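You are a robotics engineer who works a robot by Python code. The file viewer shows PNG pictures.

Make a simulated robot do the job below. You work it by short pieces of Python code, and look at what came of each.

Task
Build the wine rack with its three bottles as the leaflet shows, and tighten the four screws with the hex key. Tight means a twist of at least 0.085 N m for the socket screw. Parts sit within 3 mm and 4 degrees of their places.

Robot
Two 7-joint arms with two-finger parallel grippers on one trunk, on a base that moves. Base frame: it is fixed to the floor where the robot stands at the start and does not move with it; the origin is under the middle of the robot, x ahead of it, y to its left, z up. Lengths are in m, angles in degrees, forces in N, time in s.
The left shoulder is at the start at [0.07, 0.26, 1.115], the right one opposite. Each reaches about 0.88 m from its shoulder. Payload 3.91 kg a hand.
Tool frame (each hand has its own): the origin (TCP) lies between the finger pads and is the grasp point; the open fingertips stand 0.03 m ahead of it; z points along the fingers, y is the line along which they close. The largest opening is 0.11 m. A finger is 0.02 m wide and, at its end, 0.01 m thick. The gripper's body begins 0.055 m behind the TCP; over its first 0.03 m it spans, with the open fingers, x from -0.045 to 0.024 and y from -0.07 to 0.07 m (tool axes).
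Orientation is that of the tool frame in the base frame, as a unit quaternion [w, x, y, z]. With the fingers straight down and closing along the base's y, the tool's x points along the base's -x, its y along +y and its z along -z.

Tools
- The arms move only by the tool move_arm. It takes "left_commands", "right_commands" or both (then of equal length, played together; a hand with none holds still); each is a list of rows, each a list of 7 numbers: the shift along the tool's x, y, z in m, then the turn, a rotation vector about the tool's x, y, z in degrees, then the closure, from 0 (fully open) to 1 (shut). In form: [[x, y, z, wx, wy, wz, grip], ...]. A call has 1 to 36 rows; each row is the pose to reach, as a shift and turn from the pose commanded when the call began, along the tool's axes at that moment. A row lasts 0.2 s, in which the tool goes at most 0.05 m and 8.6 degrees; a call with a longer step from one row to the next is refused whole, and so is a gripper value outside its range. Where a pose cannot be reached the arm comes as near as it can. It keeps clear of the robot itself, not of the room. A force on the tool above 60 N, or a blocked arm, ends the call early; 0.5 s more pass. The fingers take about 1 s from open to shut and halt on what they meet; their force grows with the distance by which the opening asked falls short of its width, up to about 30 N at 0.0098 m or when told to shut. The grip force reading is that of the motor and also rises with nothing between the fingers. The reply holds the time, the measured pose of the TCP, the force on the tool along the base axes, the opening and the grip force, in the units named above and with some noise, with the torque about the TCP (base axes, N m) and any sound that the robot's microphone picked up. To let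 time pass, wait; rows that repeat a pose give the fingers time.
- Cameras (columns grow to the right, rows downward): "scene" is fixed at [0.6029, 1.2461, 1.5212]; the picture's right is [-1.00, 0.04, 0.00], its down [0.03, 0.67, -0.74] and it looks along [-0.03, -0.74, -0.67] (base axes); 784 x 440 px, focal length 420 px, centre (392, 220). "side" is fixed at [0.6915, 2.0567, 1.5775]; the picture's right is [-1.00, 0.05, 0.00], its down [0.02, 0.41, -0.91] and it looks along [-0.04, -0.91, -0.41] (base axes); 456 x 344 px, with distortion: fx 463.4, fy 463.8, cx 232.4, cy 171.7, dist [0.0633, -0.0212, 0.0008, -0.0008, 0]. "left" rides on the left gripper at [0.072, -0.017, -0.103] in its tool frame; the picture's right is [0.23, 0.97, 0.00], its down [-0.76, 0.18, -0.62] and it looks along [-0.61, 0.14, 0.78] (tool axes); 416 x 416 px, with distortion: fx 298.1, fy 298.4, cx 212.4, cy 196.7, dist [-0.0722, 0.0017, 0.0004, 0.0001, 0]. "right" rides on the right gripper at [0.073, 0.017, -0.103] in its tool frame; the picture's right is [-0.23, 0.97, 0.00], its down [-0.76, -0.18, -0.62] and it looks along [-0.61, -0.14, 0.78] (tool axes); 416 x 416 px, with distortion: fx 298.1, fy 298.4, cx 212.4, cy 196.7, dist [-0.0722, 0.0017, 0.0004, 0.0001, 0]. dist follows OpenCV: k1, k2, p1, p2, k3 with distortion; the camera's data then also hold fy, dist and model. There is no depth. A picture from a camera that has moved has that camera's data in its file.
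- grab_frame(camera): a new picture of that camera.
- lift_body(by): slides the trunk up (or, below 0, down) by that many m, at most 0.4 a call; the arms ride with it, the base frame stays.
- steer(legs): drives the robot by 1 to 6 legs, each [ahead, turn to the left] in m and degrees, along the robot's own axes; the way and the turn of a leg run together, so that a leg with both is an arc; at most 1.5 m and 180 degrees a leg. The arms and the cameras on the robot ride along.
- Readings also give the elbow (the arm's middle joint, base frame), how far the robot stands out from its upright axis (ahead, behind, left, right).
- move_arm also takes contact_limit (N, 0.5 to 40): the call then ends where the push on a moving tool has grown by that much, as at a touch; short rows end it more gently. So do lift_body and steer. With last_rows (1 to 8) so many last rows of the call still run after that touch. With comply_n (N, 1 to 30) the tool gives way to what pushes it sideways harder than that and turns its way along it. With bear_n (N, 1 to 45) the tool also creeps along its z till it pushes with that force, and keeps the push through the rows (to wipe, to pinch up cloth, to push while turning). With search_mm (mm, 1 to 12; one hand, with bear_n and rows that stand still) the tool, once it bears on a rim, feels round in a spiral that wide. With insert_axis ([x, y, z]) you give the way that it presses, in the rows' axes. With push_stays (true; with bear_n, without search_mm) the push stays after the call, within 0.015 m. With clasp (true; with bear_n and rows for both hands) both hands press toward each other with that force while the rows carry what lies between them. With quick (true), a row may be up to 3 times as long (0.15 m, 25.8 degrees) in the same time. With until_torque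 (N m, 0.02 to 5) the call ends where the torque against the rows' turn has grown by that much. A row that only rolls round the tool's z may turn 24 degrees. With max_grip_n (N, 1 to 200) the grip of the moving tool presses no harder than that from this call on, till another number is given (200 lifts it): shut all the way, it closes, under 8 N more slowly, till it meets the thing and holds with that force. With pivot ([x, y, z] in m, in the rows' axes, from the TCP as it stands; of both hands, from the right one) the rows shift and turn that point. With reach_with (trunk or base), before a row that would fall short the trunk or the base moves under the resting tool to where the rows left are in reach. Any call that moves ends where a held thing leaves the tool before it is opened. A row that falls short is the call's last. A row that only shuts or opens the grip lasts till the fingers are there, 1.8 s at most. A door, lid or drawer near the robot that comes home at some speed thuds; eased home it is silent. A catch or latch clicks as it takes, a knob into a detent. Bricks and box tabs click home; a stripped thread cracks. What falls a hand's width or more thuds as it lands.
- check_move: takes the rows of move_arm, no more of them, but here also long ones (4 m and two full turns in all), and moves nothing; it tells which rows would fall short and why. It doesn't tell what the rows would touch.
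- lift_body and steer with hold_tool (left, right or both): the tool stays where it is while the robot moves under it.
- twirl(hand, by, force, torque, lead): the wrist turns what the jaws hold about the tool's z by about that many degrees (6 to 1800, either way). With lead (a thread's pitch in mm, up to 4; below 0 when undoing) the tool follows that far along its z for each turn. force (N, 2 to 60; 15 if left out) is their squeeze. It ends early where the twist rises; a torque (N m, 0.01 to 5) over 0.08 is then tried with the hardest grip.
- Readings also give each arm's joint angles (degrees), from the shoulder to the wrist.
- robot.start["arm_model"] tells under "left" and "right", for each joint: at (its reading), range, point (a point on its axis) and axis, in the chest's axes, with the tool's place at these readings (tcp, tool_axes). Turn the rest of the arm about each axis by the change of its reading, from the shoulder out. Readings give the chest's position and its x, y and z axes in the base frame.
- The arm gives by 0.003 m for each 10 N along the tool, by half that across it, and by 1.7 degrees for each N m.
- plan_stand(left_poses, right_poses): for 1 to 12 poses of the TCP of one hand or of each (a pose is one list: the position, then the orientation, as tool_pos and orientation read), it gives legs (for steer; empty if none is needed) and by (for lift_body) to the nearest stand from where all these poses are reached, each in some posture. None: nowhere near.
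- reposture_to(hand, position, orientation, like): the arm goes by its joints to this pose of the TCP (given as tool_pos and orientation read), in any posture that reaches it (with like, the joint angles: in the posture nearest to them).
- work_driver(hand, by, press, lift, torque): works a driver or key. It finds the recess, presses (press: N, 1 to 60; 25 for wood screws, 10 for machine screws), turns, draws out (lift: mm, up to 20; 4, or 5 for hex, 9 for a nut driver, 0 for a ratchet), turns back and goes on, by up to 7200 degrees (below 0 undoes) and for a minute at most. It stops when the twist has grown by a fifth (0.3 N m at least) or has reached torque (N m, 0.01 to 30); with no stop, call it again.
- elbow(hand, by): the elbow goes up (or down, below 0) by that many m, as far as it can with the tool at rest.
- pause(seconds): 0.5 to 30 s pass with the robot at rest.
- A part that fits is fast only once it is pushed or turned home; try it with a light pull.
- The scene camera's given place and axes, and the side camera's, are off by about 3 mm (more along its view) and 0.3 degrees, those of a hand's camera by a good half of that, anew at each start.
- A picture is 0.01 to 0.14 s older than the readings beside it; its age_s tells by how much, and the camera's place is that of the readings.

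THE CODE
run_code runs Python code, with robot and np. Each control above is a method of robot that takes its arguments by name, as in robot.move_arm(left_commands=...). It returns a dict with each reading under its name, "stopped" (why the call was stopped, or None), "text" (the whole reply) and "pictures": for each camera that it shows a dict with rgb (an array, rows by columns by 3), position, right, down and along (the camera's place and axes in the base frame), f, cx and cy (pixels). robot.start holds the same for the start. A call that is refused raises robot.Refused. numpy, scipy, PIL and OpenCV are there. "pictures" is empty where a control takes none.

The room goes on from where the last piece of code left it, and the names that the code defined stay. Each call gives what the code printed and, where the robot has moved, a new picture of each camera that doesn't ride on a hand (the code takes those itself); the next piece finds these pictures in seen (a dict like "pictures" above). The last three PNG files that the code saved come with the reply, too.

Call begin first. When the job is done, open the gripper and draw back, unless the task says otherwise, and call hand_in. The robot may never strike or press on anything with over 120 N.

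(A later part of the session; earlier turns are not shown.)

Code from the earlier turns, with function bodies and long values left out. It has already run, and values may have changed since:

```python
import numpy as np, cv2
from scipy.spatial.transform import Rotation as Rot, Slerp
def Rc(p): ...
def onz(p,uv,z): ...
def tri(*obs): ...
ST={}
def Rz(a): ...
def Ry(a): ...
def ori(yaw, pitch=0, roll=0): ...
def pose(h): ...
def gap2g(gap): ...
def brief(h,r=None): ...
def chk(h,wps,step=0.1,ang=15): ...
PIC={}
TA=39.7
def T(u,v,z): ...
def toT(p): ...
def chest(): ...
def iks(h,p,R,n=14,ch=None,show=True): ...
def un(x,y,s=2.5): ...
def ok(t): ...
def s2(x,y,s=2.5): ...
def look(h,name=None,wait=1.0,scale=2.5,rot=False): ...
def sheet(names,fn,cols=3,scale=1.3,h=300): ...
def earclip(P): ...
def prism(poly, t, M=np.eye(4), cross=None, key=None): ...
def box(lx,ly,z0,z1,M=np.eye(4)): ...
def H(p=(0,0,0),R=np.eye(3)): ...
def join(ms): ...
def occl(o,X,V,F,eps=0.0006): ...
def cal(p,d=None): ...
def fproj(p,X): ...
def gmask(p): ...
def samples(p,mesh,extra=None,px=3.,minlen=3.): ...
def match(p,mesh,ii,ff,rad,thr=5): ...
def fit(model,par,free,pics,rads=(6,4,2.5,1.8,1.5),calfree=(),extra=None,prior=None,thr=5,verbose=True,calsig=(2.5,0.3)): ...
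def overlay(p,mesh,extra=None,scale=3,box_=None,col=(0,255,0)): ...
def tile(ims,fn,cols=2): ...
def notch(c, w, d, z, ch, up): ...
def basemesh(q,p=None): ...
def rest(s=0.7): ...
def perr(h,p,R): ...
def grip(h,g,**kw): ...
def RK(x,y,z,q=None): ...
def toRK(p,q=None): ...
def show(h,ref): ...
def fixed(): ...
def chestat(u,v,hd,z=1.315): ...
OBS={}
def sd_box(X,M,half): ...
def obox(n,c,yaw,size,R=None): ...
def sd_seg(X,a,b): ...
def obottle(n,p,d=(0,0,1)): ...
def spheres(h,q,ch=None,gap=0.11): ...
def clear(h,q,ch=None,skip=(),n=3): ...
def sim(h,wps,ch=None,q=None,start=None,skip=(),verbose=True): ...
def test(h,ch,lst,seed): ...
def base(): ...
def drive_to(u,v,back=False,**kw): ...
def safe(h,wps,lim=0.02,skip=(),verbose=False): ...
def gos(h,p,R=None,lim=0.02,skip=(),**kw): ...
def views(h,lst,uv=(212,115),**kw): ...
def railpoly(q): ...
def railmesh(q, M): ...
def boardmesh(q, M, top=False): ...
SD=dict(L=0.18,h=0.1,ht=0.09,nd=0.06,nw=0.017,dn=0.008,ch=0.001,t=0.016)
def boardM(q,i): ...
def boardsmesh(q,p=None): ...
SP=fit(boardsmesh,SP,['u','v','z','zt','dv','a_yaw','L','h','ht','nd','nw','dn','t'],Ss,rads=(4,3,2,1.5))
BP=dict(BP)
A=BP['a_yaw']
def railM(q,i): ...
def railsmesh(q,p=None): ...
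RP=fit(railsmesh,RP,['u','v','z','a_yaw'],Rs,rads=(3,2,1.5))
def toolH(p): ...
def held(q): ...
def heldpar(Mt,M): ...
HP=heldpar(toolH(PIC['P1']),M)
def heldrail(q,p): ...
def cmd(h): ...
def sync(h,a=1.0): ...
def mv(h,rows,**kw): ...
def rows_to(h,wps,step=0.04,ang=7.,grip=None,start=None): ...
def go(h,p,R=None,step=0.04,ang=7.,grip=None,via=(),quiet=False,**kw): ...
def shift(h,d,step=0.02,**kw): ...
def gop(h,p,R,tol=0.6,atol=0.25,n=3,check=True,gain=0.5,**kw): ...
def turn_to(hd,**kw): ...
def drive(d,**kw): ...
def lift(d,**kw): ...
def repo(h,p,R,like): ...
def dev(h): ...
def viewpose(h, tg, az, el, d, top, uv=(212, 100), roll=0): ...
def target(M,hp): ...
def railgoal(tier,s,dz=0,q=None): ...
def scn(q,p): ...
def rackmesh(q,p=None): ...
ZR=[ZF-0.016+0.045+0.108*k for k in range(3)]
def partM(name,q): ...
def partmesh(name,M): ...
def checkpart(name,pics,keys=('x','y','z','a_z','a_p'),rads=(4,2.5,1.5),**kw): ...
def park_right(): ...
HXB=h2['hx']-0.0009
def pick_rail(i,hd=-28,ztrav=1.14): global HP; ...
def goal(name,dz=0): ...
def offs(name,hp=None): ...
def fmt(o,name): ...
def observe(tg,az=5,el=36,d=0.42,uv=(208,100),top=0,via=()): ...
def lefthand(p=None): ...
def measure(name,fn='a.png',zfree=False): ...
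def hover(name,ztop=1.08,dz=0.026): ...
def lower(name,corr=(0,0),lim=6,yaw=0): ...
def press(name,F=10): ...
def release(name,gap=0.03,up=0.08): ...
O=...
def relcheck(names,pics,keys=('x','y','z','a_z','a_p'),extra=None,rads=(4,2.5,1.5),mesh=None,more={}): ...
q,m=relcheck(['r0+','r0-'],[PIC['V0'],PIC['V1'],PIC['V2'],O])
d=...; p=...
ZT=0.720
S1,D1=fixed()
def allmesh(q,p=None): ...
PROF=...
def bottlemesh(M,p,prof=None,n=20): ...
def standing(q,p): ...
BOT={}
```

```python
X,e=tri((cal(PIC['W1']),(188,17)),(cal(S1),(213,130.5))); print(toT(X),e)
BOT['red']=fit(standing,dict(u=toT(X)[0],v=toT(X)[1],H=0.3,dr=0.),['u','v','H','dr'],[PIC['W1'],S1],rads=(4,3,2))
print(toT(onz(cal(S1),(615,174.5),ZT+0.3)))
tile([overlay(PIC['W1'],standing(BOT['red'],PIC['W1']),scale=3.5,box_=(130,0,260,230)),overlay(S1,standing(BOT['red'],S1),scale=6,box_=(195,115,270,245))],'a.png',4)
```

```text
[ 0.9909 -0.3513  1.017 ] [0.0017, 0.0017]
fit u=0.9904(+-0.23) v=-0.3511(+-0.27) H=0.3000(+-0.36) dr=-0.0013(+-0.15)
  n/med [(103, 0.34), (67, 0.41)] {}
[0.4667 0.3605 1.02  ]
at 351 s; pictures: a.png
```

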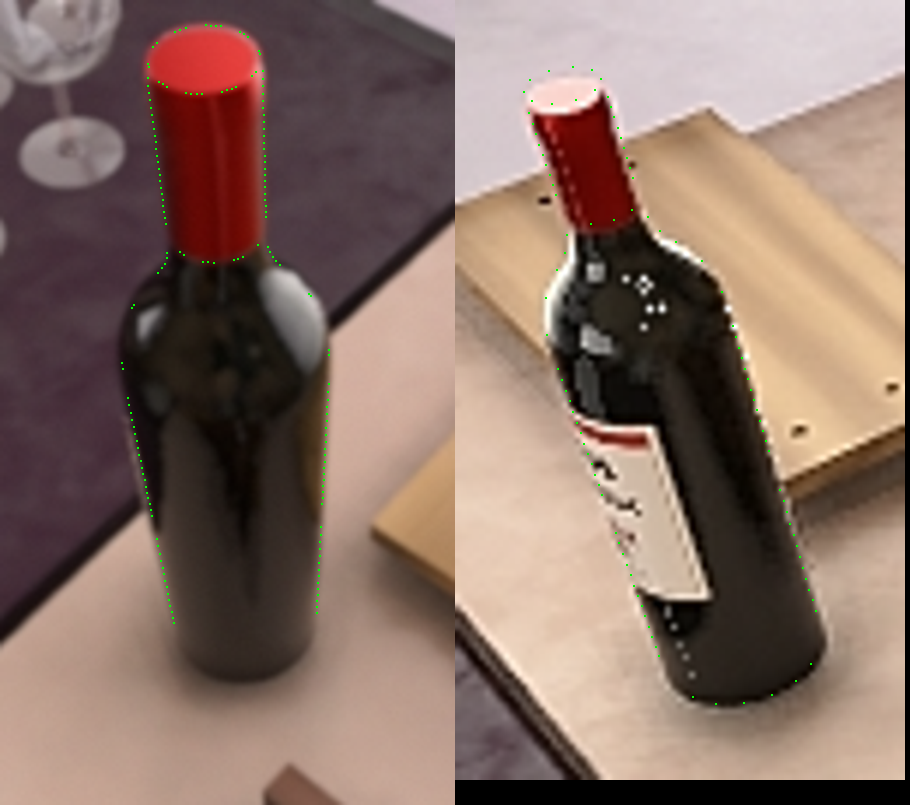

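```python
BOT['yellow']=dict(u=0.466,v=0.360)
for n,b in BOT.items(): obottle(n,T(b['u'],b['v'],ZT))
obox('table',T(0.725,-0.16,ZT-0.04),TA,(0.72,1.22,0.08))
TH=20;GH=0.118;SHORT=0.004
def graspbottle(u,v,az):
    R=ori(TA+az+180,-(90-TH)); p=T(u,v,ZT+GH)-SHORT*(Rz(TA+az)[:,0]); return p,R
def bottlegoal(k,dz=0):
    y=0.088*(1-k); z=ZR[k]+0.001-0.019+0.0375+dz
    Rb=Rz(A)@np.array([[0,0,-1.],[0,1,0],[1,0,0]])   # bottle z (to the neck) = -x of the rack
    return H(RK(0.100,y,z),Rb)
pg,Rg=graspbottle(0.9904,-0.351,15)
Mb=H(T(0.9904,-0.351,ZT),Rz(TA+15+180))   # bottle x towards the hand
G=np.linalg.inv(H(pg,Rg))@Mb
X=bottlegoal(0)@np.linalg.inv(G); pp,Rp=X[:3,3],X[:3,:3]; print(toRK(pp),Rp,ori(A,20))
for hd in (0,15,30):
    ch=chestat(0.195,-0.015,hd,1.36); print(hd)
    iks('right',pg,Rg,n=8,ch=ch)
for hd in (-20,-40):
    ch=chestat(0.195,-0.015,hd,1.36); print(hd)
    iks('right',pp,Rp,n=8,ch=ch)
```

```text
[-0.018   0.088   0.8205] [[-0.8247 -0.4793  0.3002]
 [-0.4504  0.8777  0.1639]
 [-0.342   0.     -0.9397]] [[-0.8247 -0.4793  0.3002]
 [-0.4504  0.8777  0.1639]
 [-0.342   0.     -0.9397]]
0
15
[ 37.  32. -72.  21.  23.  17. -99.] elbow [ 0.58 -0.36  1.1 ] margin 19
[ 43.  15. 110.  18. -26. -38.  87.] elbow [ 0.59 -0.31  1.09] margin 16
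30
[ 27.  52. -95.  36.  44.  -5. -72.] elbow [ 0.62 -0.39  1.13] margin 34
[ 29.  20. 103.  34. -48. -35. 123.] elbow [ 0.6  -0.26  1.06] margin 32
[ 48.  21. 139.  45. -21. -64.  70.] elbow [ 0.67 -0.22  1.11] margin 8
[  12.   50.  -48.   44.   27.    9. -102.] elbow [ 0.59 -0.4   1.11] margin 42
[ 18.  24.  66.  35. -45.  -9. 155.] elbow [ 0.58 -0.3   1.05] margin 17
[ 20.  52. -73.  40.  37.   3. -86.] elbow [ 0.61 -0.4   1.12] margin 38
-20
[ 42.  37. -82. 102. -50. -53. 120.] elbow [ 0.31 -0.55  1.12] margin 34
[  3.  14. -14. 102. -51. -75.  59.] elbow [ 0.19 -0.38  0.99] margin 33
[ 18.  29. -42. 101. -59. -64.  96.] elbow [ 0.23 -0.48  1.04] margin 25
[ -5.   1.  -8. 104.  -2. -79.   1.] elbow [ 0.17 -0.28  0.98] margin 24
[ -4.  -8.  -8. 103.  36. -78. -39.] elbow [ 0.2  -0.23  0.98] margin 15
-40
[ 49.  15. -86.  83. -52. -47. 107.] elbow [ 0.25 -0.49  1.12] margin 32
[ 15.   3. -32.  86. -35. -74.  38.] elbow [ 0.17 -0.34  1.  ] margin 26
[  9.  -2. -27.  88. -13. -77.  12.] elbow [ 0.17 -0.3   0.99] margin 21
[  6. -11. -24.  87.  24. -76. -29.] elbow [ 0.19 -0.24  1.  ] margin 12
at 351 s; pictures: none, as the robot has not moved
```

```python
def park_left():
    c,C=chest(); hd=base()[2]
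    gos('left',c+C@np.array([0.40,0.40,-0.22]),ori(TA+hd-95,0),quiet=True)
park_left()
turn_to(30)
print(toT(pose('right')[0]),ST['right_joint angles'])
pre=pg-0.13*Rg[:,2]
w=[(T(0.72,-0.42,1.12),ori(TA+195,-30)),(pre+[0,0,0.1],Rg),(pre,Rg),(pg,Rg)]
sim('right',w,skip=('red',))
gos('right',pre,Rg,via=w[:2],grip=0.0)
p=look('right','G0',scale=0)
q=fit(standing,BOT['red'],['u','v'],[p],rads=(8,5,3,2))
overlay(p,standing(q,p),scale=2).save('a.png')
```

```text
base [ 0.195 -0.014 32.2  ] None
[ 0.7375 -0.1669  1.1616] [124.4, 65.4, -124.1, 131.2, -79.6, 8.8, 58.0]
  -> [ 0.72 -0.42  1.12] [ 98. 127. -98. 129. -63. -14. -75.] elb [ 0.39 -0.58  1.35] marg 0 err 0.093 (0.198, 'blue', 'body')
  -> [ 0.869 -0.384  0.982] [ 146.  144. -147.   97.  -12.   -6. -134.] elb [ 0.4  -0.48  1.12] marg 0 err 0.004 (0.153, 'boards', 'body')
  -> [ 0.869 -0.384  0.882] [ 157.  147. -147.   78.  -15.    6. -149.] elb [ 0.43 -0.44  1.09] marg 0 err 0.066 (0.115, 'boards', 'body')
  -> [ 0.987 -0.352  0.838] [ 170.  147. -147.   47.  -24.   11. -165.] elb [ 0.49 -0.4   1.07] marg 0 err 0.163 (0.027, 'top', 'body')
NOT MOVED right hand would fall short: row 3, 4, 5, 6, 7, 8, 9, 10, 11, 12, 13 (row 3: joint 3, 5 at its end (1 is at the shoulder); short by 0.009 m and 2.0 degrees; another posture of the arm reaches the last pose; with reach_with the robot looks for a place from which the rows are in reach)
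Traceback (most recent call last):
  File "code54", line 11, in <module>
    gos('right',pre,Rg,via=w[:2],grip=0.0)
    ~~~^^^^^^^^^^^^^^^^^^^^^^^^^^^^^^^^^^^
  File "code29", line 20, in gos
    if not ok(t): print('NOT MOVED',t); raise RuntimeError('short')
                                        ^^^^^^^^^^^^^^^^^^^^^^^^^^^
RuntimeError: short
at 361 s; pictures: scene, side
```

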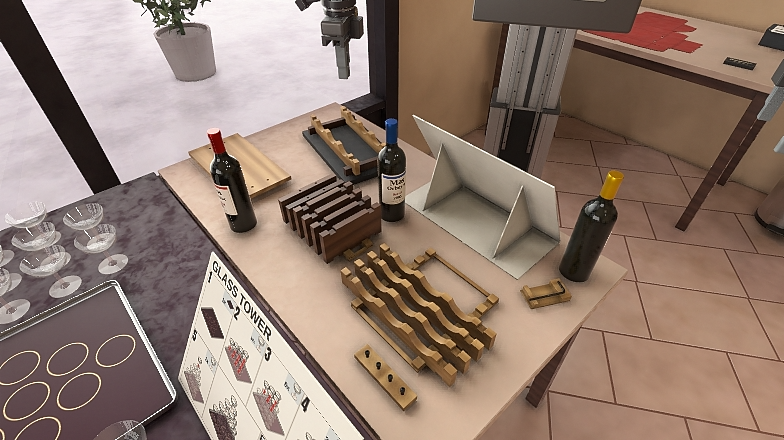

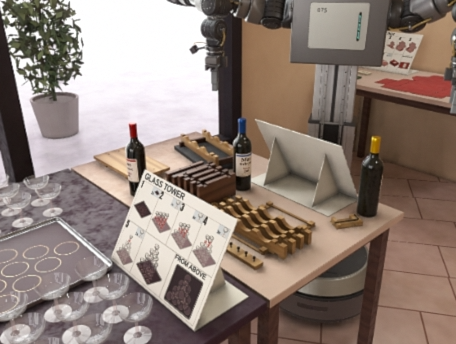

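```python
w=[(T(0.88,-0.2,1.14),ori(TA+195,-45)),(T(0.87,-0.27,1.06),ori(TA+195,-65)),(pre+[0,0,0.08],Rg),(pre,Rg),(pg,Rg)]
sim('right',w,skip=('red',))
gos('right',pre,Rg,via=w[:3],grip=0.0)
p=look('right','G0',scale=0)
q=fit(standing,BOT['red'],['u','v'],[p],rads=(8,5,3,2))
overlay(p,standing(q,p),scale=2).save('a.png')
```

```text
-> [ 0.88 -0.2   1.14] [ 105.   85. -116.  125.  -50.  -41.  -46.] elb [ 0.64 -0.48  1.38] marg 2 err 0.0 (0.189, 'blue', 'body')
  -> [ 0.87 -0.27  1.06] [  71.   88. -132.  118.   45.  -39. -102.] elb [ 0.62 -0.5   1.35] marg 15 err 0.0 (0.152, 'blue', 'body')
  -> [ 0.869 -0.384  0.962] [  37.   78. -125.   87.   68.  -25.  -88.] elb [ 0.63 -0.48  1.29] marg 16 err 0.0 (0.132, 'boards', 'body')
  -> [ 0.869 -0.384  0.882] [  23.   66. -115.   67.   68.  -25.  -79.] elb [ 0.62 -0.45  1.21] marg 15 err 0.0 (0.07, 'boards', 'body')
  -> [ 0.987 -0.352  0.838] [  24.   46. -100.   22.   47.   -5.  -61.] elb [ 0.62 -0.35  1.12] marg 20 err 0.0 (0.018, 'boards', 'body')
right p [0.9094 0.2584 0.8821] z [ 0.541  0.769 -0.341] yaw -125.3 F [-0.5, -0.2, 0.0] T [0.0, 0.01, 0.02] gap 0.1101 0.0 q [24.9, 65.6, -119.5, 67.4, 69.6, -26.8, -78.5] stop None t 365.4
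fit u=0.9881(+-0.31) v=-0.3524(+-0.09)
  n/med [(113, 0.22)] {}
at 366 s; pictures: scene, side, a.png
```

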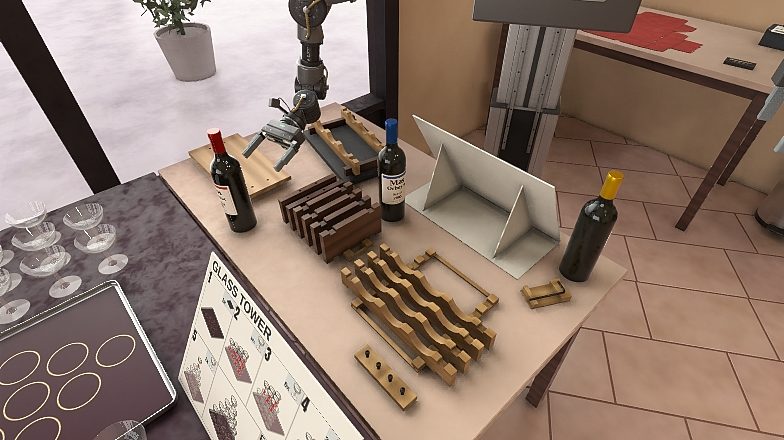

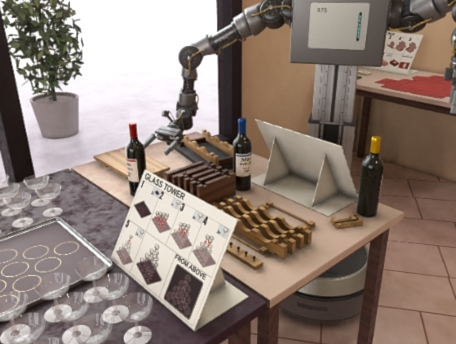

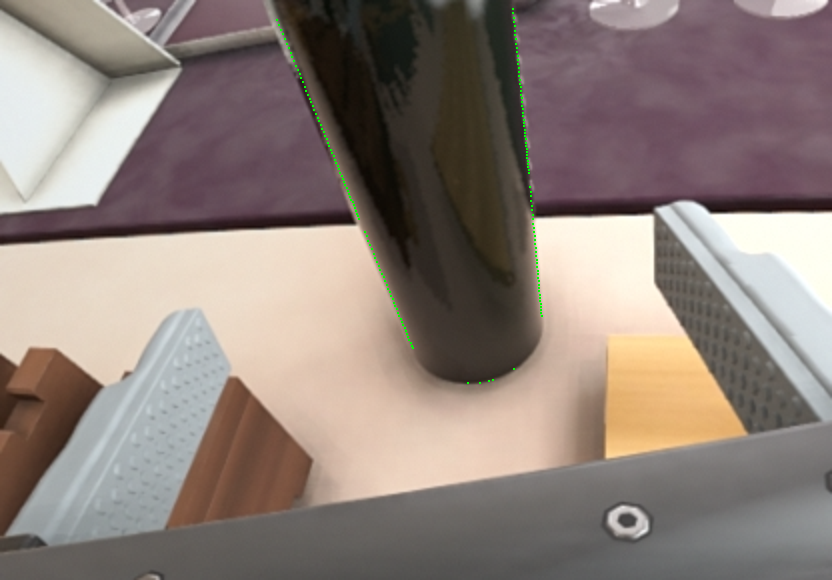

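```python
bu,bv=0.9895,-0.3522
pg,Rg=graspbottle(bu,bv,15)
sync('right',0.7)
r=gos('right',pg,Rg,step=0.01,contact_limit=4,skip=('red',),lim=0.01); rest(); print(perr('right',pg,Rg)); assert not r['stopped']
grip('right',1.0); rest(1); brief('right')
Mb=H(T(bu,bv,ZT),Rz(TA+15+180)); GB=np.linalg.inv(H(*pose('right')))@Mb; print(GB)
shift('right',[0,0,0.02],step=0.004); rest(1); brief('right'); dev('right')
p=look('right','G1',scale=2)
```

```text
right p [0.9847 0.3591 0.8386] z [ 0.543  0.767 -0.341] yaw -125.3 F [-0.6, -0.1, 0.6] T [0.01, -0.01, -0.02] gap 0.1101 0.1 q [25.5, 46.2, -109.5, 20.8, 47.8, -10.2, -53.9] stop None t 372.3
(array([-1.1165, -1.0863, -0.8   ]), array([-0.1342,  0.3163,  0.0667]))
right p [0.9834 0.3614 0.8395] z [ 0.546  0.765 -0.34 ] yaw -125.4 F [1.9, -1.4, 1.0] T [-0.02, 0.0, -0.03] gap 0.0736 29.3 q [26.0, 47.0, -109.6, 22.6, 47.7, -10.9, -54.8] stop None t 375.9
[[-0.3403 -0.0023  0.9403 -0.1119]
 [ 0.0024  1.      0.0033  0.0021]
 [-0.9403  0.0034 -0.3403  0.042 ]
 [ 0.      0.      0.      1.    ]]
right p [0.9844 0.3608 0.8596] z [ 0.544  0.765 -0.344] yaw -125.3 F [-0.1, 0.7, -12.0] T [-0.05, 0.04, 0.01] gap 0.0736 29.3 q [30.4, 54.5, -111.7, 39.0, 48.6, -15.4, -61.9] stop None t 378.0
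right p [0.9842 0.3593 0.8596] z [ 0.544  0.765 -0.344] yaw -125.3 F [0.3, 0.8, -12.3] T [-0.06, 0.02, -0.01] gap 0.0736 29.2 q [30.2, 54.3, -111.6, 38.2, 48.6, -15.2, -61.5] stop None t 379.0
meas-cmd [0.22 1.49 1.6 ] [-0.2  -0.02 -0.04]
at 380 s; pictures: scene, side, G1.png
```

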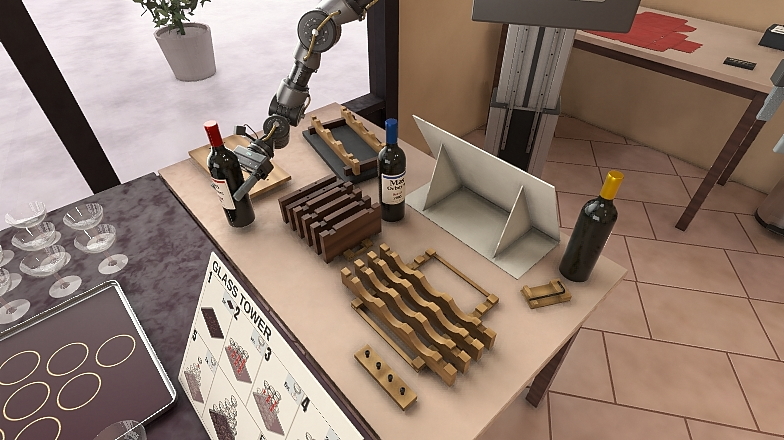

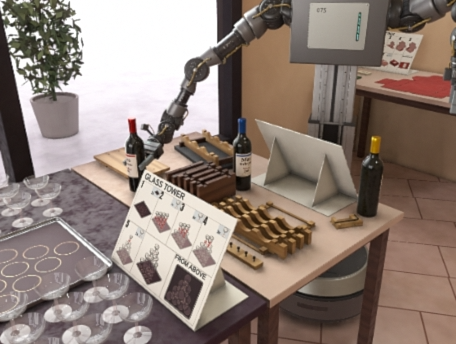

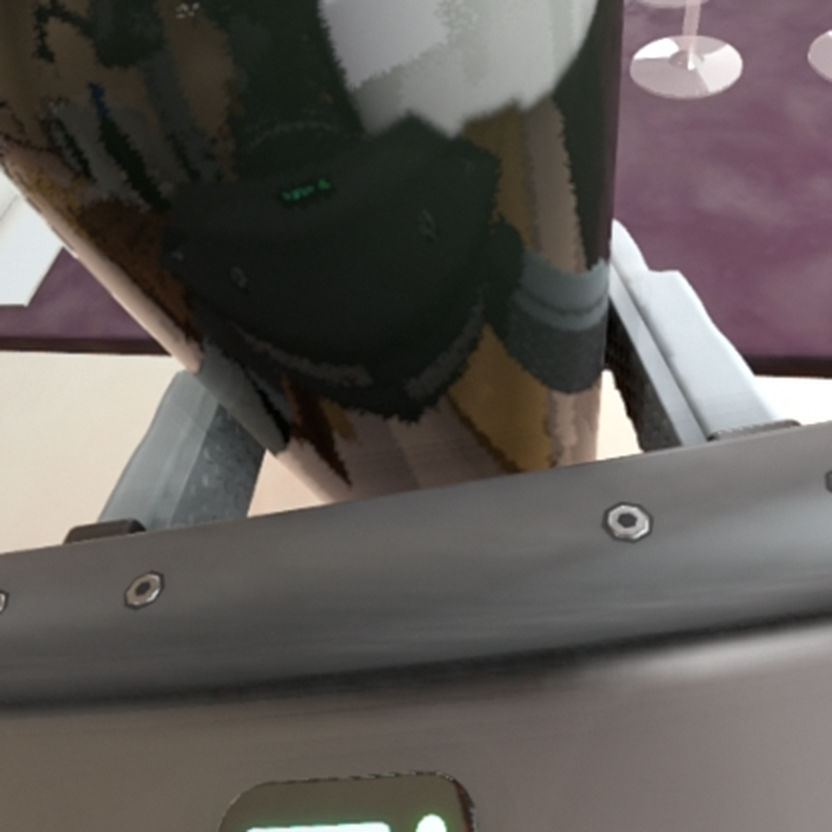

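```python
del OBS['red']
GB[1,3]=0.0
gos('right',T(0.90,-0.35,1.0),Rg,via=[(pg+[0,0,0.1],Rg)],step=0.025)
turn_to(-22); brief('right')
X=bottlegoal(0)@np.linalg.inv(GB); pp,Rp=X[:3,3],X[:3,:3]; print(toRK(pp))
p0,R0_=pose('right'); print(toT(p0))
def yawof(R): return np.degrees(np.arctan2(-R[0,1],R[1,1]))
y0=yawof(R0_)%360; print(y0-TA)
w=[(T(0.42,-0.72,1.0),ori(y0,-20)),(T(0.5,-0.58,1.0),ori(A+90,10)),(pp+[0,0,0.14],Rp),(pp,Rp)]
sim('right',w,skip=('rack',))
print(chk('right',w,0.05,10))
```

```text
right p [0.9134 0.3082 1.0015] z [ 0.544  0.765 -0.344] yaw -125.3 F [-0.7, 0.0, -11.8] T [-0.03, 0.02, -0.07] gap 0.0736 29.9 q [40.1, 83.0, -113.9, 96.0, 56.4, -25.7, -93.2] stop None t 383.0
base [  0.196  -0.015 -22.5  ] None
right p [ 0.7527 -0.389   1.002 ] z [ 0.938 -0.003 -0.345] yaw 179.9 F [0.1, -0.9, -13.0] T [0.0, 0.05, 0.02] gap 0.0736 30.1 q [39.9, 83.0, -113.8, 96.0, 56.5, -25.8, -93.2] stop None t 387.0
[-0.0195  0.0876  0.8179]
[ 0.3306 -0.7801  1.002 ]
140.16885240342947
  -> [ 0.42 -0.72  1.  ] [ 66.  76. -86.  98. -54. -20. -57.] elb [ 0.13 -0.66  1.33] marg 30 err 0.0 (0.275, 'table', 'body')
  -> [ 0.5  -0.58  1.  ] [ 73.  55. -87.  89. -76.  -0.  21.] elb [ 0.26 -0.64  1.31] marg 8 err 0.0 (0.319, 'table', 'body')
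  -> [ 0.536 -0.358  0.958] [ 66.  33. -94. 118. -76. -45. 158.] elb [ 0.37 -0.57  1.24] marg 8 err 0.0 (0.143, 'leaflet', 'body')
  -> [ 0.536 -0.358  0.818] [ 48.  33. -95.  97. -41. -49. 119.] elb [ 0.32 -0.55  1.16] marg 14 err 0.0 (0.135, 'leaflet', 'body')
every row is in reach
at 387 s; pictures: scene, side
```

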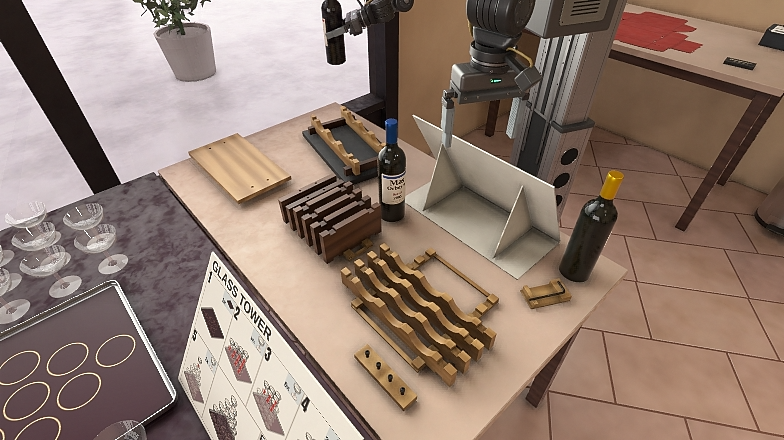

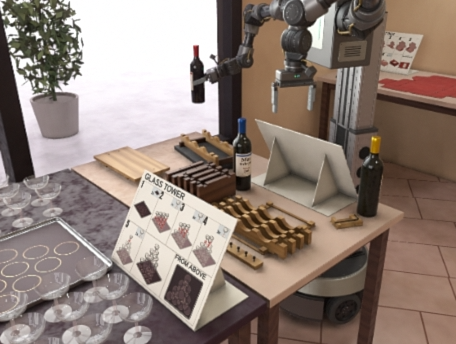

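```python
w=[(T(0.48,-0.68,1.0),ori(y0,-45)),(T(0.5,-0.62,0.99),ori(y0-15,-5))]
gos('right',*w[1],via=w[:1],step=0.025,ang=4); rest(); brief('right')
w=[(T(0.52,-0.55,0.97),ori(A+90,12)),(T(0.53,-0.45,0.94),ori(A+30,20)),(pp+[0,0,0.08],Rp)]
sim('right',w,skip=('rack',))
gos('right',*w[2],via=w[:2],step=0.025,ang=4); rest(); brief('right')
```

```text
right p [ 0.7811 -0.1581  0.9903] z [ 0.089 -0.026 -0.996] yaw 164.7 F [0.0, -0.1, -11.7] T [-0.02, -0.01, 0.03] gap 0.0736 29.9 q [76.1, 55.3, -92.9, 91.3, -73.8, -13.1, -22.9] stop None t 391.9
right p [ 0.781  -0.1582  0.9904] z [ 0.089 -0.026 -0.996] yaw 164.7 F [0.4, 0.2, -12.5] T [0.03, 0.0, -0.02] gap 0.0736 30.3 q [76.1, 55.3, -92.9, 91.3, -73.8, -13.1, -22.9] stop None t 392.6
  -> [ 0.52 -0.55  0.97] [ 73.  51. -92.  88. -70.   1.  24.] elb [ 0.29 -0.63  1.3 ] marg 10 err 0.0 (0.298, 'table', 'body')
  -> [ 0.53 -0.45  0.94] [ 59.  51. -85. 110. -55. -27.  93.] elb [ 0.26 -0.63  1.24] marg 17 err 0.0 (0.24, 'leaflet', 'body')
  -> [ 0.536 -0.358  0.898] [ 54.  34. -88. 110. -67. -51. 141.] elb [ 0.34 -0.56  1.18] marg 17 err 0.0 (0.137, 'leaflet', 'body')
right p [0.6424 0.0666 0.8971] z [ 0.297  0.165 -0.941] yaw 29.3 F [0.9, 0.7, -12.1] T [-0.02, 0.03, 0.01] gap 0.0736 29.9 q [49.3, 34.6, -80.9, 109.1, -69.1, -52.0, 136.5] stop None t 401.8
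right p [0.6425 0.0671 0.8973] z [ 0.297  0.165 -0.941] yaw 29.3 F [0.3, 0.0, -12.4] T [-0.02, 0.04, 0.0] gap 0.0736 29.9 q [49.4, 34.5, -80.9, 109.0, -69.3, -52.0, 136.7] stop None t 402.5
at 402 s; pictures: scene, side
```

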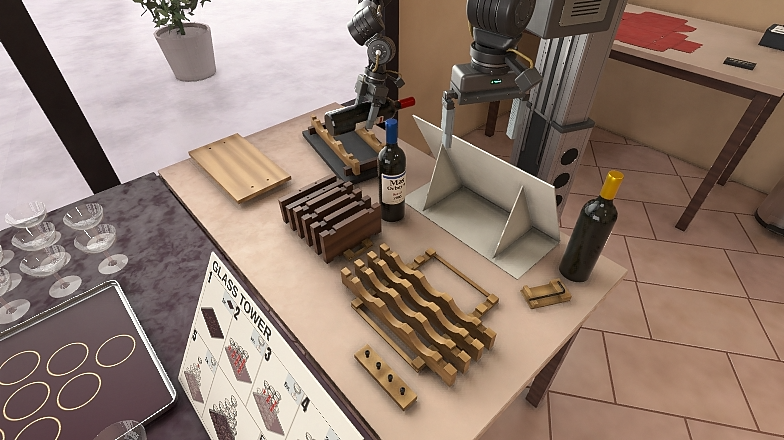

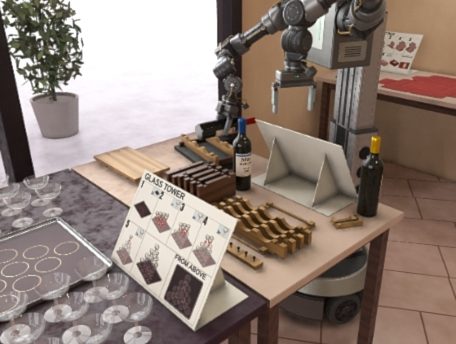

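```python
gop('right',pp+[0,0,0.012],Rp,skip=('rack','table'),step=0.015,n=2,gain=0.7)
def lying(q,k): 
    M=bottlegoal(k); M=H(M[:3,3]+Rz(A)@np.array([q['bx'],q['by'],q['bz']]),Rz(q['a_by'])@Rz(A)@Ry(q['a_bp'])@Rz(-A)@M[:3,:3]); return M
def boffs(k,h='right'):
    M=H(*pose(h))@GB; G=bottlegoal(k); d=toRK(M[:3,3])-toRK(G[:3,3]); ax=Rz(A).T@M[:3,2]
    return dict(bx=d[0],by=d[1],bz=d[2],a_by=float(np.degrees(np.arctan2(-ax[1],-ax[0]))),a_bp=float(np.degrees(np.arcsin(ax[2]))))
def handmesh(h):
    tp,R=pose(h);g=ST[h+'_finger_gap']/2;M=H(tp,R)
    return join([box(0.024,0.018,-0.06,0.032,M@H((0,s*(g+0.008),0))) for s in(-1,1)]+[box(0.08,0.15,-0.2,-0.053,M@H((-0.01,0,0))),box(0.05,0.05,-0.135,-0.085,M@H((0.075,0,0)))])
o=boffs(0); print(o)
S2,D2=fixed()
def bm(q,p): return bottlemesh(lying(q,KB),p)
bm.perpic=True; KB=0
ex=join([handmesh('right'),bottlemesh(H(T(BOT['blue']['u'],BOT['blue']['v'],ZT)),S2),rackmesh(BP)])
q=fit(bm,o,['bx','bz','a_bp'],[S2],rads=(3,2,1.5),extra=ex)
tile([overlay(S2,join([bm(o,S2),rackmesh(BP)]),extra=ex,scale=9,box_=(300,90,430,190))],'a.png')
```

```text
err mm [ 0.05  0.96 -0.18] deg [-0.21 -0.19  0.2 ] n 1
{'bx': np.float64(-0.0005048019457392777), 'by': np.float64(-0.001239882360806327), 'bz': np.float64(0.01204613349218775), 'a_by': -0.2037899007250966, 'a_bp': 0.06730639982878073}
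fit bx=0.0003(+-0.88) bz=0.0098(+-0.77) a_bp=0.2388(+-0.42)
  n/med [(39, 0.17)] {}
at 407 s; pictures: scene, side, a.png
```

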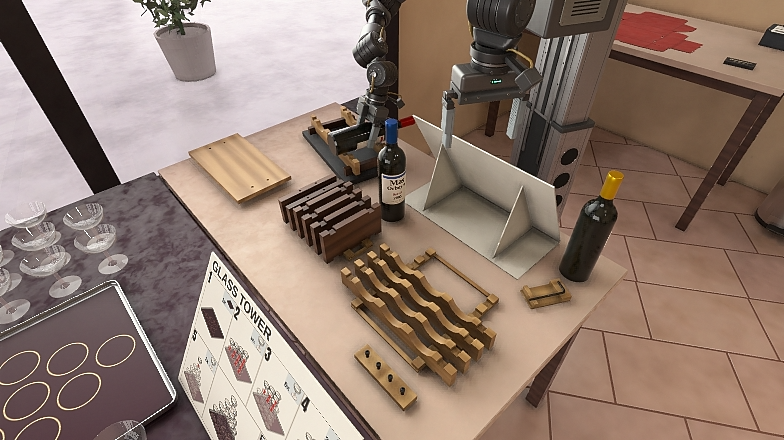

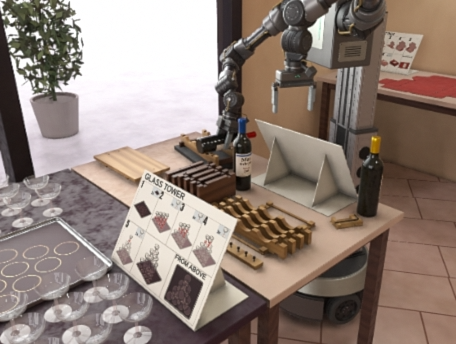

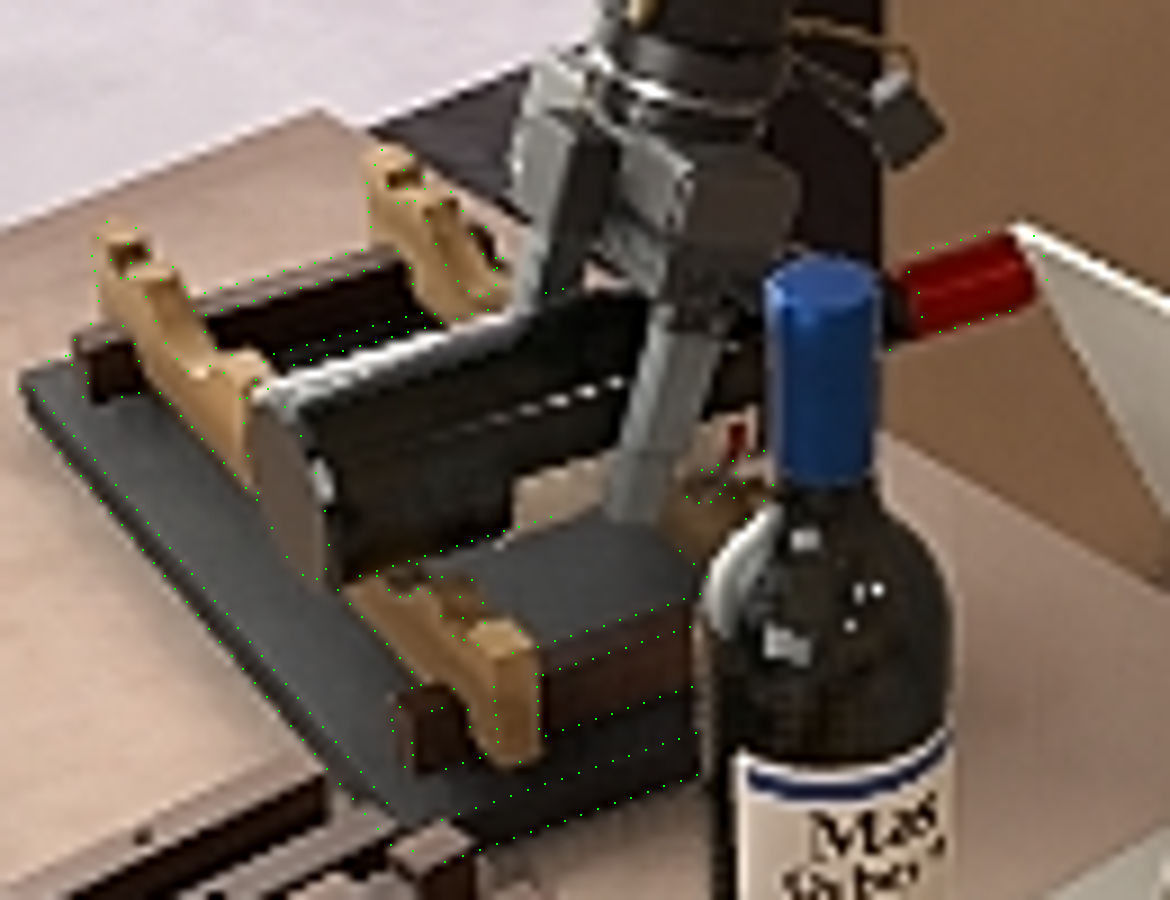

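```python
def setdown(h='right',depth=0.02):
    r=shift(h,[0,0,-depth],step=0.001,contact_limit=6,quiet=True); rest(); brief(h)
    for i in range(5):
        f=ST[h+'_contact_force'][2]
        if f>-2: break
        shift(h,[0,0,max(-0.002,(f+0.5)*0.00025)],step=0.001,quiet=True); rest(0.6); print(ST[h+'_contact_force'],ST[h+'_ft_torque'],pose(h)[0])
shift('right',Rz(A)@np.array([0,0.001,0]),quiet=True)
setdown(); print({k:round(float(v),4) for k,v in boffs(0).items()})
assert abs(boffs(0)['bz'])<0.004
grip('right',gap2g(0.09)); rest(); brief('right')
shift('right',[0,0,0.11],step=0.02,quiet=True)
d=views('right',[('V3',RK(-0.05,0.088,0.82),A+90+13,-8,0.36)])
O=PIC['V3']
def rb(q,p): return join([rackmesh(q)]+[bottlemesh(lying(q,KB),p)])
rb.perpic=True
def checkbottle(k,pics):
    global KB; KB=k
    def m(q,p):
        return join([rackmesh(q),bottlemesh(H(Rz(0)@np.array([q['x']-BP['x'],q['y']-BP['y'],0]))@lying(q,k),p)])
    m.perpic=True
    q=dict(BP,bx=0,by=0,bz=0,a_by=0,a_bp=0)
    q=fit(m,q,['x','y','bx','by','bz','a_by','a_bp'],pics,rads=(4,2.5,1.5),prior={'bz':0.001,'a_bp':0.3})
    tile([overlay(p,m(q,p),scale=2.5,box_=(0,0,416,240)) for p in pics],'a.png',1); return q
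q=checkbottle(0,[O])
```

```text
right p [0.6392 0.0663 0.8216] z [ 0.3    0.17  -0.939] yaw 28.7 F [0.5, 0.7, -12.2] T [0.02, 0.05, 0.05] gap 0.0736 29.5 q [42.8, 34.3, -85.9, 97.8, -44.0, -51.8, 114.6] stop stopped in row 11 (right hand): the force on the tool changed by as much as was asked; the commanded pose now lies on the row's line, as far along as the tool got t 409.9
right p [0.6394 0.0663 0.8217] z [ 0.301  0.168 -0.939] yaw 28.6 F [-3.0, 1.3, -9.3] T [0.0, 0.01, -0.03] gap 0.0736 30.3 q [42.8, 34.3, -85.9, 97.7, -43.9, -51.7, 114.6] stop None t 410.6
[-0.6, 3.1, -8.7] [-0.05, 0.01, -0.03] [0.6394 0.0663 0.8216]
[-1.6, 3.5, -4.6] [-0.13, 0.09, -0.03] [0.6395 0.067  0.8205]
[-0.9, 2.8, -2.1] [-0.16, 0.13, -0.03] [0.6395 0.0671 0.8204]
[-0.9, 0.3, 3.1] [-0.14, 0.19, 0.11] [0.6395 0.0673 0.8202]
{'bx': -0.0009, 'by': 0.0012, 'bz': 0.0026, 'a_by': -0.096, 'a_bp': -0.1386}
right p [0.6389 0.066  0.8216] z [ 0.297  0.168 -0.94 ] yaw 28.8 F [-0.1, 0.0, 0.3] T [0.01, -0.03, 0.01] gap 0.0895 0.1 q [42.6, 33.9, -85.5, 97.4, -44.6, -51.7, 114.7] stop None t 417.7
V3 [ 0.491 -0.388  1.055] [  99.   27. -119.  127.  -73.  -10.   73.] [(0.222, 'leaflet', 'body')]
fit x=0.7015(+-0.11) y=-0.0000(+-0.13) bx=0.0010(+-0.31) by=0.0004(+-0.34) bz=-0.0023(+-0.74) a_by=-0.2158(+-0.13) a_bp=0.0206(+-0.29)
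  n/med [(395, 0.21)] {}
at 424 s; pictures: scene, side, a.png
```

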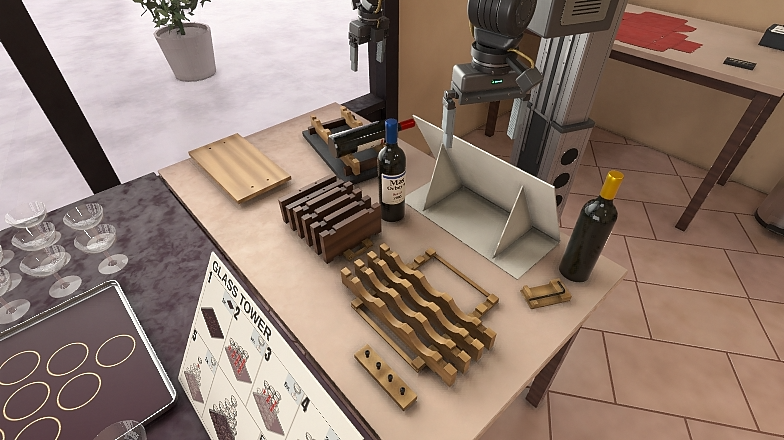

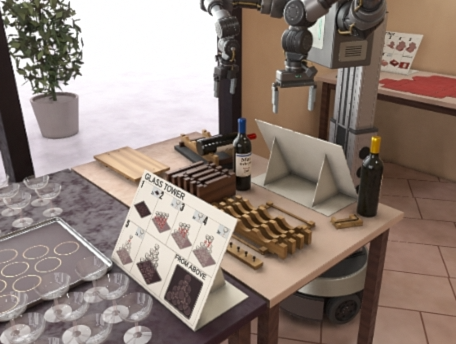

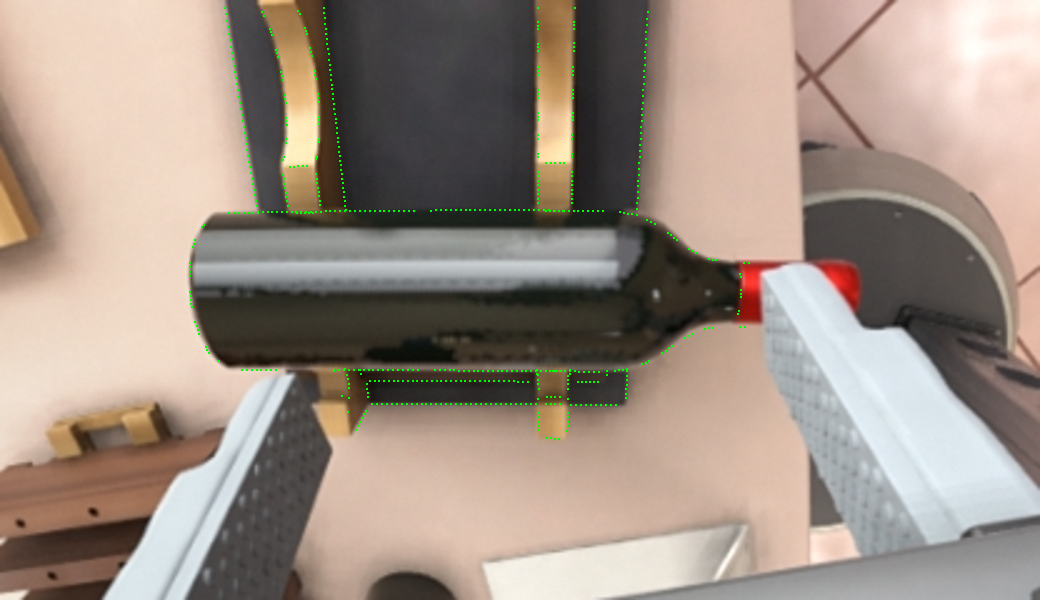

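```python
LAID=[0]
def extra_bottles(p): 
    return join([bottlemesh(bottlegoal(k),p) for k in LAID])
def set_rack(ztop):
    obox('rack',RK(0,0,(ZT+ztop)/2),A,(0.21,0.358,ztop-ZT))
    for k in LAID:
        M=bottlegoal(k); obottle('laid%d'%k,M[:3,3],M[:3,2])
set_rack(0.80)
gos('right',T(0.45,-0.48,1.12),ori(TA+80),quiet=True); park_right()
turn_to(-78)
def heldboard(q,p): return boardmesh(SD,toolH(p)@held(q),HTOP)
heldboard.perpic=True
def pick_board(i,ztrav=1.10):
    global HP,HTOP
    HTOP=i<2
    def bM(q,i):
        M=boardM(q,i); M[:3,:3]=M[:3,:3]@Rz(180); return M
    M=bM(SP,i); yw=TA-180+SP['a_yaw']
    gos('left',M[:3,3]+[0,0,0.085],ori(yw),via=[(np.r_[M[:2,3],1.06],ori(yw))],grip=gap2g(0.025),quiet=True)
    p=look('left','P0',scale=0)
    q=fit(boardsmesh,SP,['u','v','a_yaw'],[p],rads=(7,4,2,2))
    overlay(p,boardsmesh(q),scale=2).save('b.png')
    M=bM(q,i); yw=TA-180+q['a_yaw']; tp=M[:3,3]
    assert np.linalg.norm(tp-bM(SP,i)[:3,3])<0.005
    sync('left',0.6)
    sk=('boards','table')
    gop('left',tp+[0,0,0.04],ori(yw),tol=0.9,atol=0.3,n=2,skip=sk)
    r=go('left',tp+[0,0,-0.001],ori(yw),step=0.005,contact_limit=5,quiet=True); rest(); print(perr('left',tp+[0,0,-0.001],ori(yw)))
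    assert not r['stopped']
    grip('left',1.0); p1=look('left','P1',scale=0); brief('left')
    assert 0.013<ST['left_finger_gap']<0.018
    HP=heldpar(toolH(p1),M); print({k:round(float(v),4) for k,v in HP.items()})
    HP.update(hy=0.,a_z=0.,a_x=0.)
    shift('left',[0,0,0.03],step=0.005,quiet=True); p2=look('left','P2',scale=0); brief('left')
    h2=fit(heldboard,HP,['hx','hy','a_z'],[p2],rads=(8,5,3,2),thr=3); print('hx by picture',h2['hx']-HXB)
    SP['have']=[k for k in SP.get('have',range(6)) if k!=i]
    shift('left',[0,0,0.12],quiet=True)
    overlay(p2,heldboard(h2,p2),scale=2).save('a.png'); return h2
gos('left',T(0.76,-0.3,1.12),ori(TA-180),quiet=True)
h2=pick_board(5)
```

```text
base [  0.196  -0.014 -76.7  ] None
fit u=0.8156(+-0.08) v=-0.1756(+-0.04) a_yaw=-0.5686(+-0.05)
  n/med [(733, 0.67)] {}
err mm [-0.39 -0.45  0.61] deg [0.   0.   0.23] n 1
(array([-3.1879,  0.3477,  0.0098]), array([ 0.1464, -0.0696, -0.3844]))
left p [0.6774 0.4644 0.8205] z [-0.007  0.008 -1.   ] yaw -140.7 F [-2.3, 1.1, -0.3] T [0.23, 0.14, -0.02] gap 0.0157 30.2 q [4.5, 80.0, -65.2, 93.5, -30.2, -13.1, -11.1] stop None t 445.0
{'hx': -0.0023, 'hy': 0.0002, 'hz': -0.0023, 'a_z': 0.1298, 'a_y': 0.0248, 'a_x': -0.6165}
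left p [0.6762 0.4638 0.85  ] z [-0.002 -0.001 -1.   ] yaw -140.6 F [-0.3, -0.4, -2.7] T [0.0, 0.01, 0.04] gap 0.0157 30.6 q [4.1, 84.3, -64.7, 98.9, -30.3, -13.4, -8.7] stop None t 447.6
fit hx=-0.0009(+-0.04) hy=0.0031(+-0.14) a_z=0.1812(+-0.14)
  n/med [(148, 0.15)] {}
hx by picture -0.0012215709201040489
at 449 s; pictures: scene, side, b.png, a.png
```

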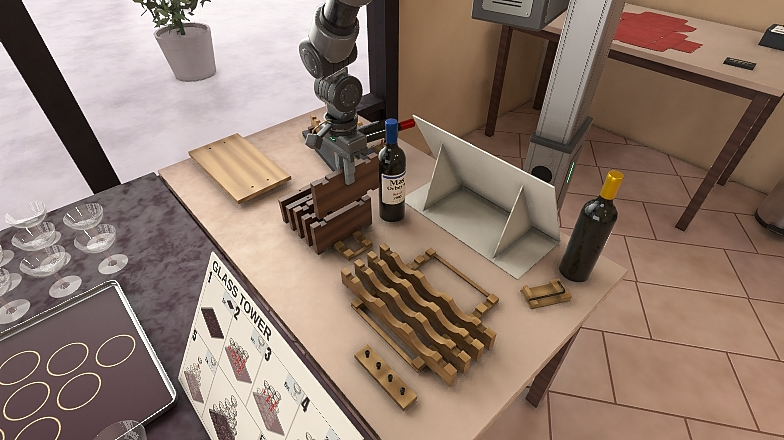

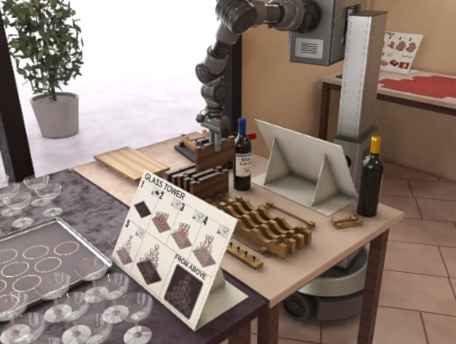

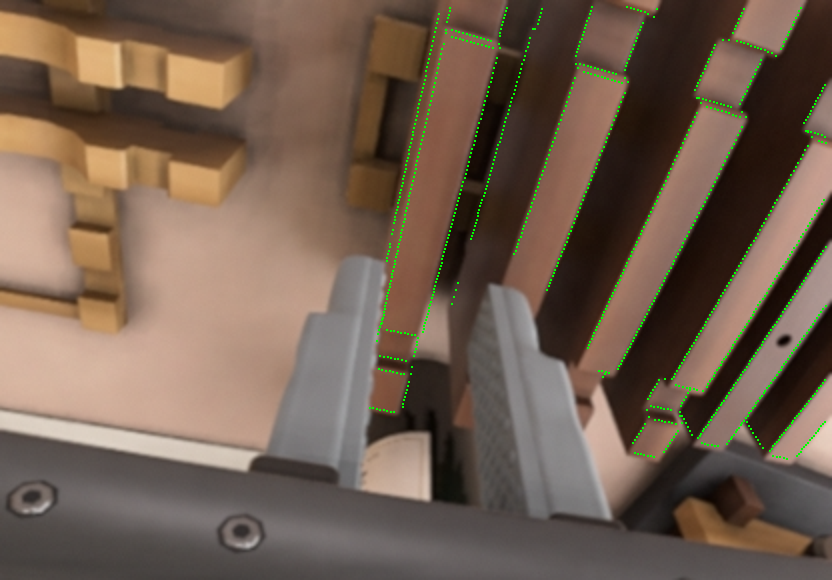

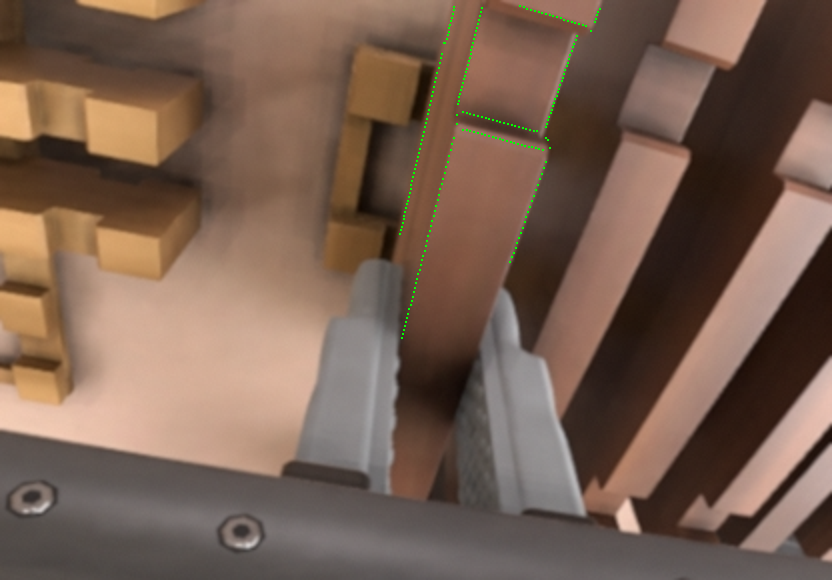

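```python
CT={}
for h in('left','right'):
    L=[]
    for n,p in PIC.items():
        if p.get('hand')==h and 'tool' in p:
            G=np.linalg.inv(toolH(p))@H(p['position'],Rc(p)); L.append((n,G))
    P_=np.array([G[:3,3] for n,G in L]); med=np.median(P_,0)
    CT[h]=H(med,Rot.from_matrix([G[:3,:3] for n,G in L]).mean().as_matrix())
    print(h,med,[(n,round(float(np.linalg.norm(G[:3,3]-med))*1000,1)) for n,G in L])
for a in (dict(),dict(hy=0.0)):
    pass
h3=fit(heldboard,HP,['hx','hy','hz','a_z'],[PIC['P2']],rads=(8,5,3,2),thr=3)
p=look('left','P3',scale=0)
h3=fit(heldboard,HP,['hx','hy','a_z'],[p],rads=(8,5,3,2),thr=3)
overlay(p,heldboard(HP,p),scale=2).save('a.png')
```

```text
left [ 0.0719 -0.0167 -0.1032] [('R0', 0.8), ('R1', 1.0), ('R2', 1.2), ('R3', 0.6), ('R4', 1.2), ('R5', 2.2), ('S1', 1.0), ('S2', 1.8), ('S3', 1.3), ('S4', 2.0), ('C0', 2.1), ('C1', 3.4), ('C2', 1.7), ('C3', 1.2), ('C5', 1.4), ('C6', 2.0), ('P0', 2.1), ('P1', 0.6), ('P2', 1.7), ('V0', 1.2), ('V1', 1.3), ('V2', 0.8), ('W1', 1.1), ('W2', 1.4)]
right [ 0.0723  0.0169 -0.1032] [('B0', 0.2), ('B1', 1.6), ('B2', 1.4), ('B3', 1.5), ('B4', 1.7), ('B5', 2.2), ('B6', 1.2), ('O', 2.2), ('G0', 0.5), ('G1', 1.5), ('V3', 1.7)]
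fit hx=-0.0005(+-0.05) hy=0.0016(+-0.16) hz=-0.0129(+-0.35) a_z=-0.9118(+-0.15)
  n/med [(114, 0.4)] {}
fit hx=-0.0004(+-0.05) hy=0.0014(+-0.13) a_z=-0.4396(+-0.13)
  n/med [(140, 0.2)] {}
at 450 s; pictures: scene, side, a.png
```

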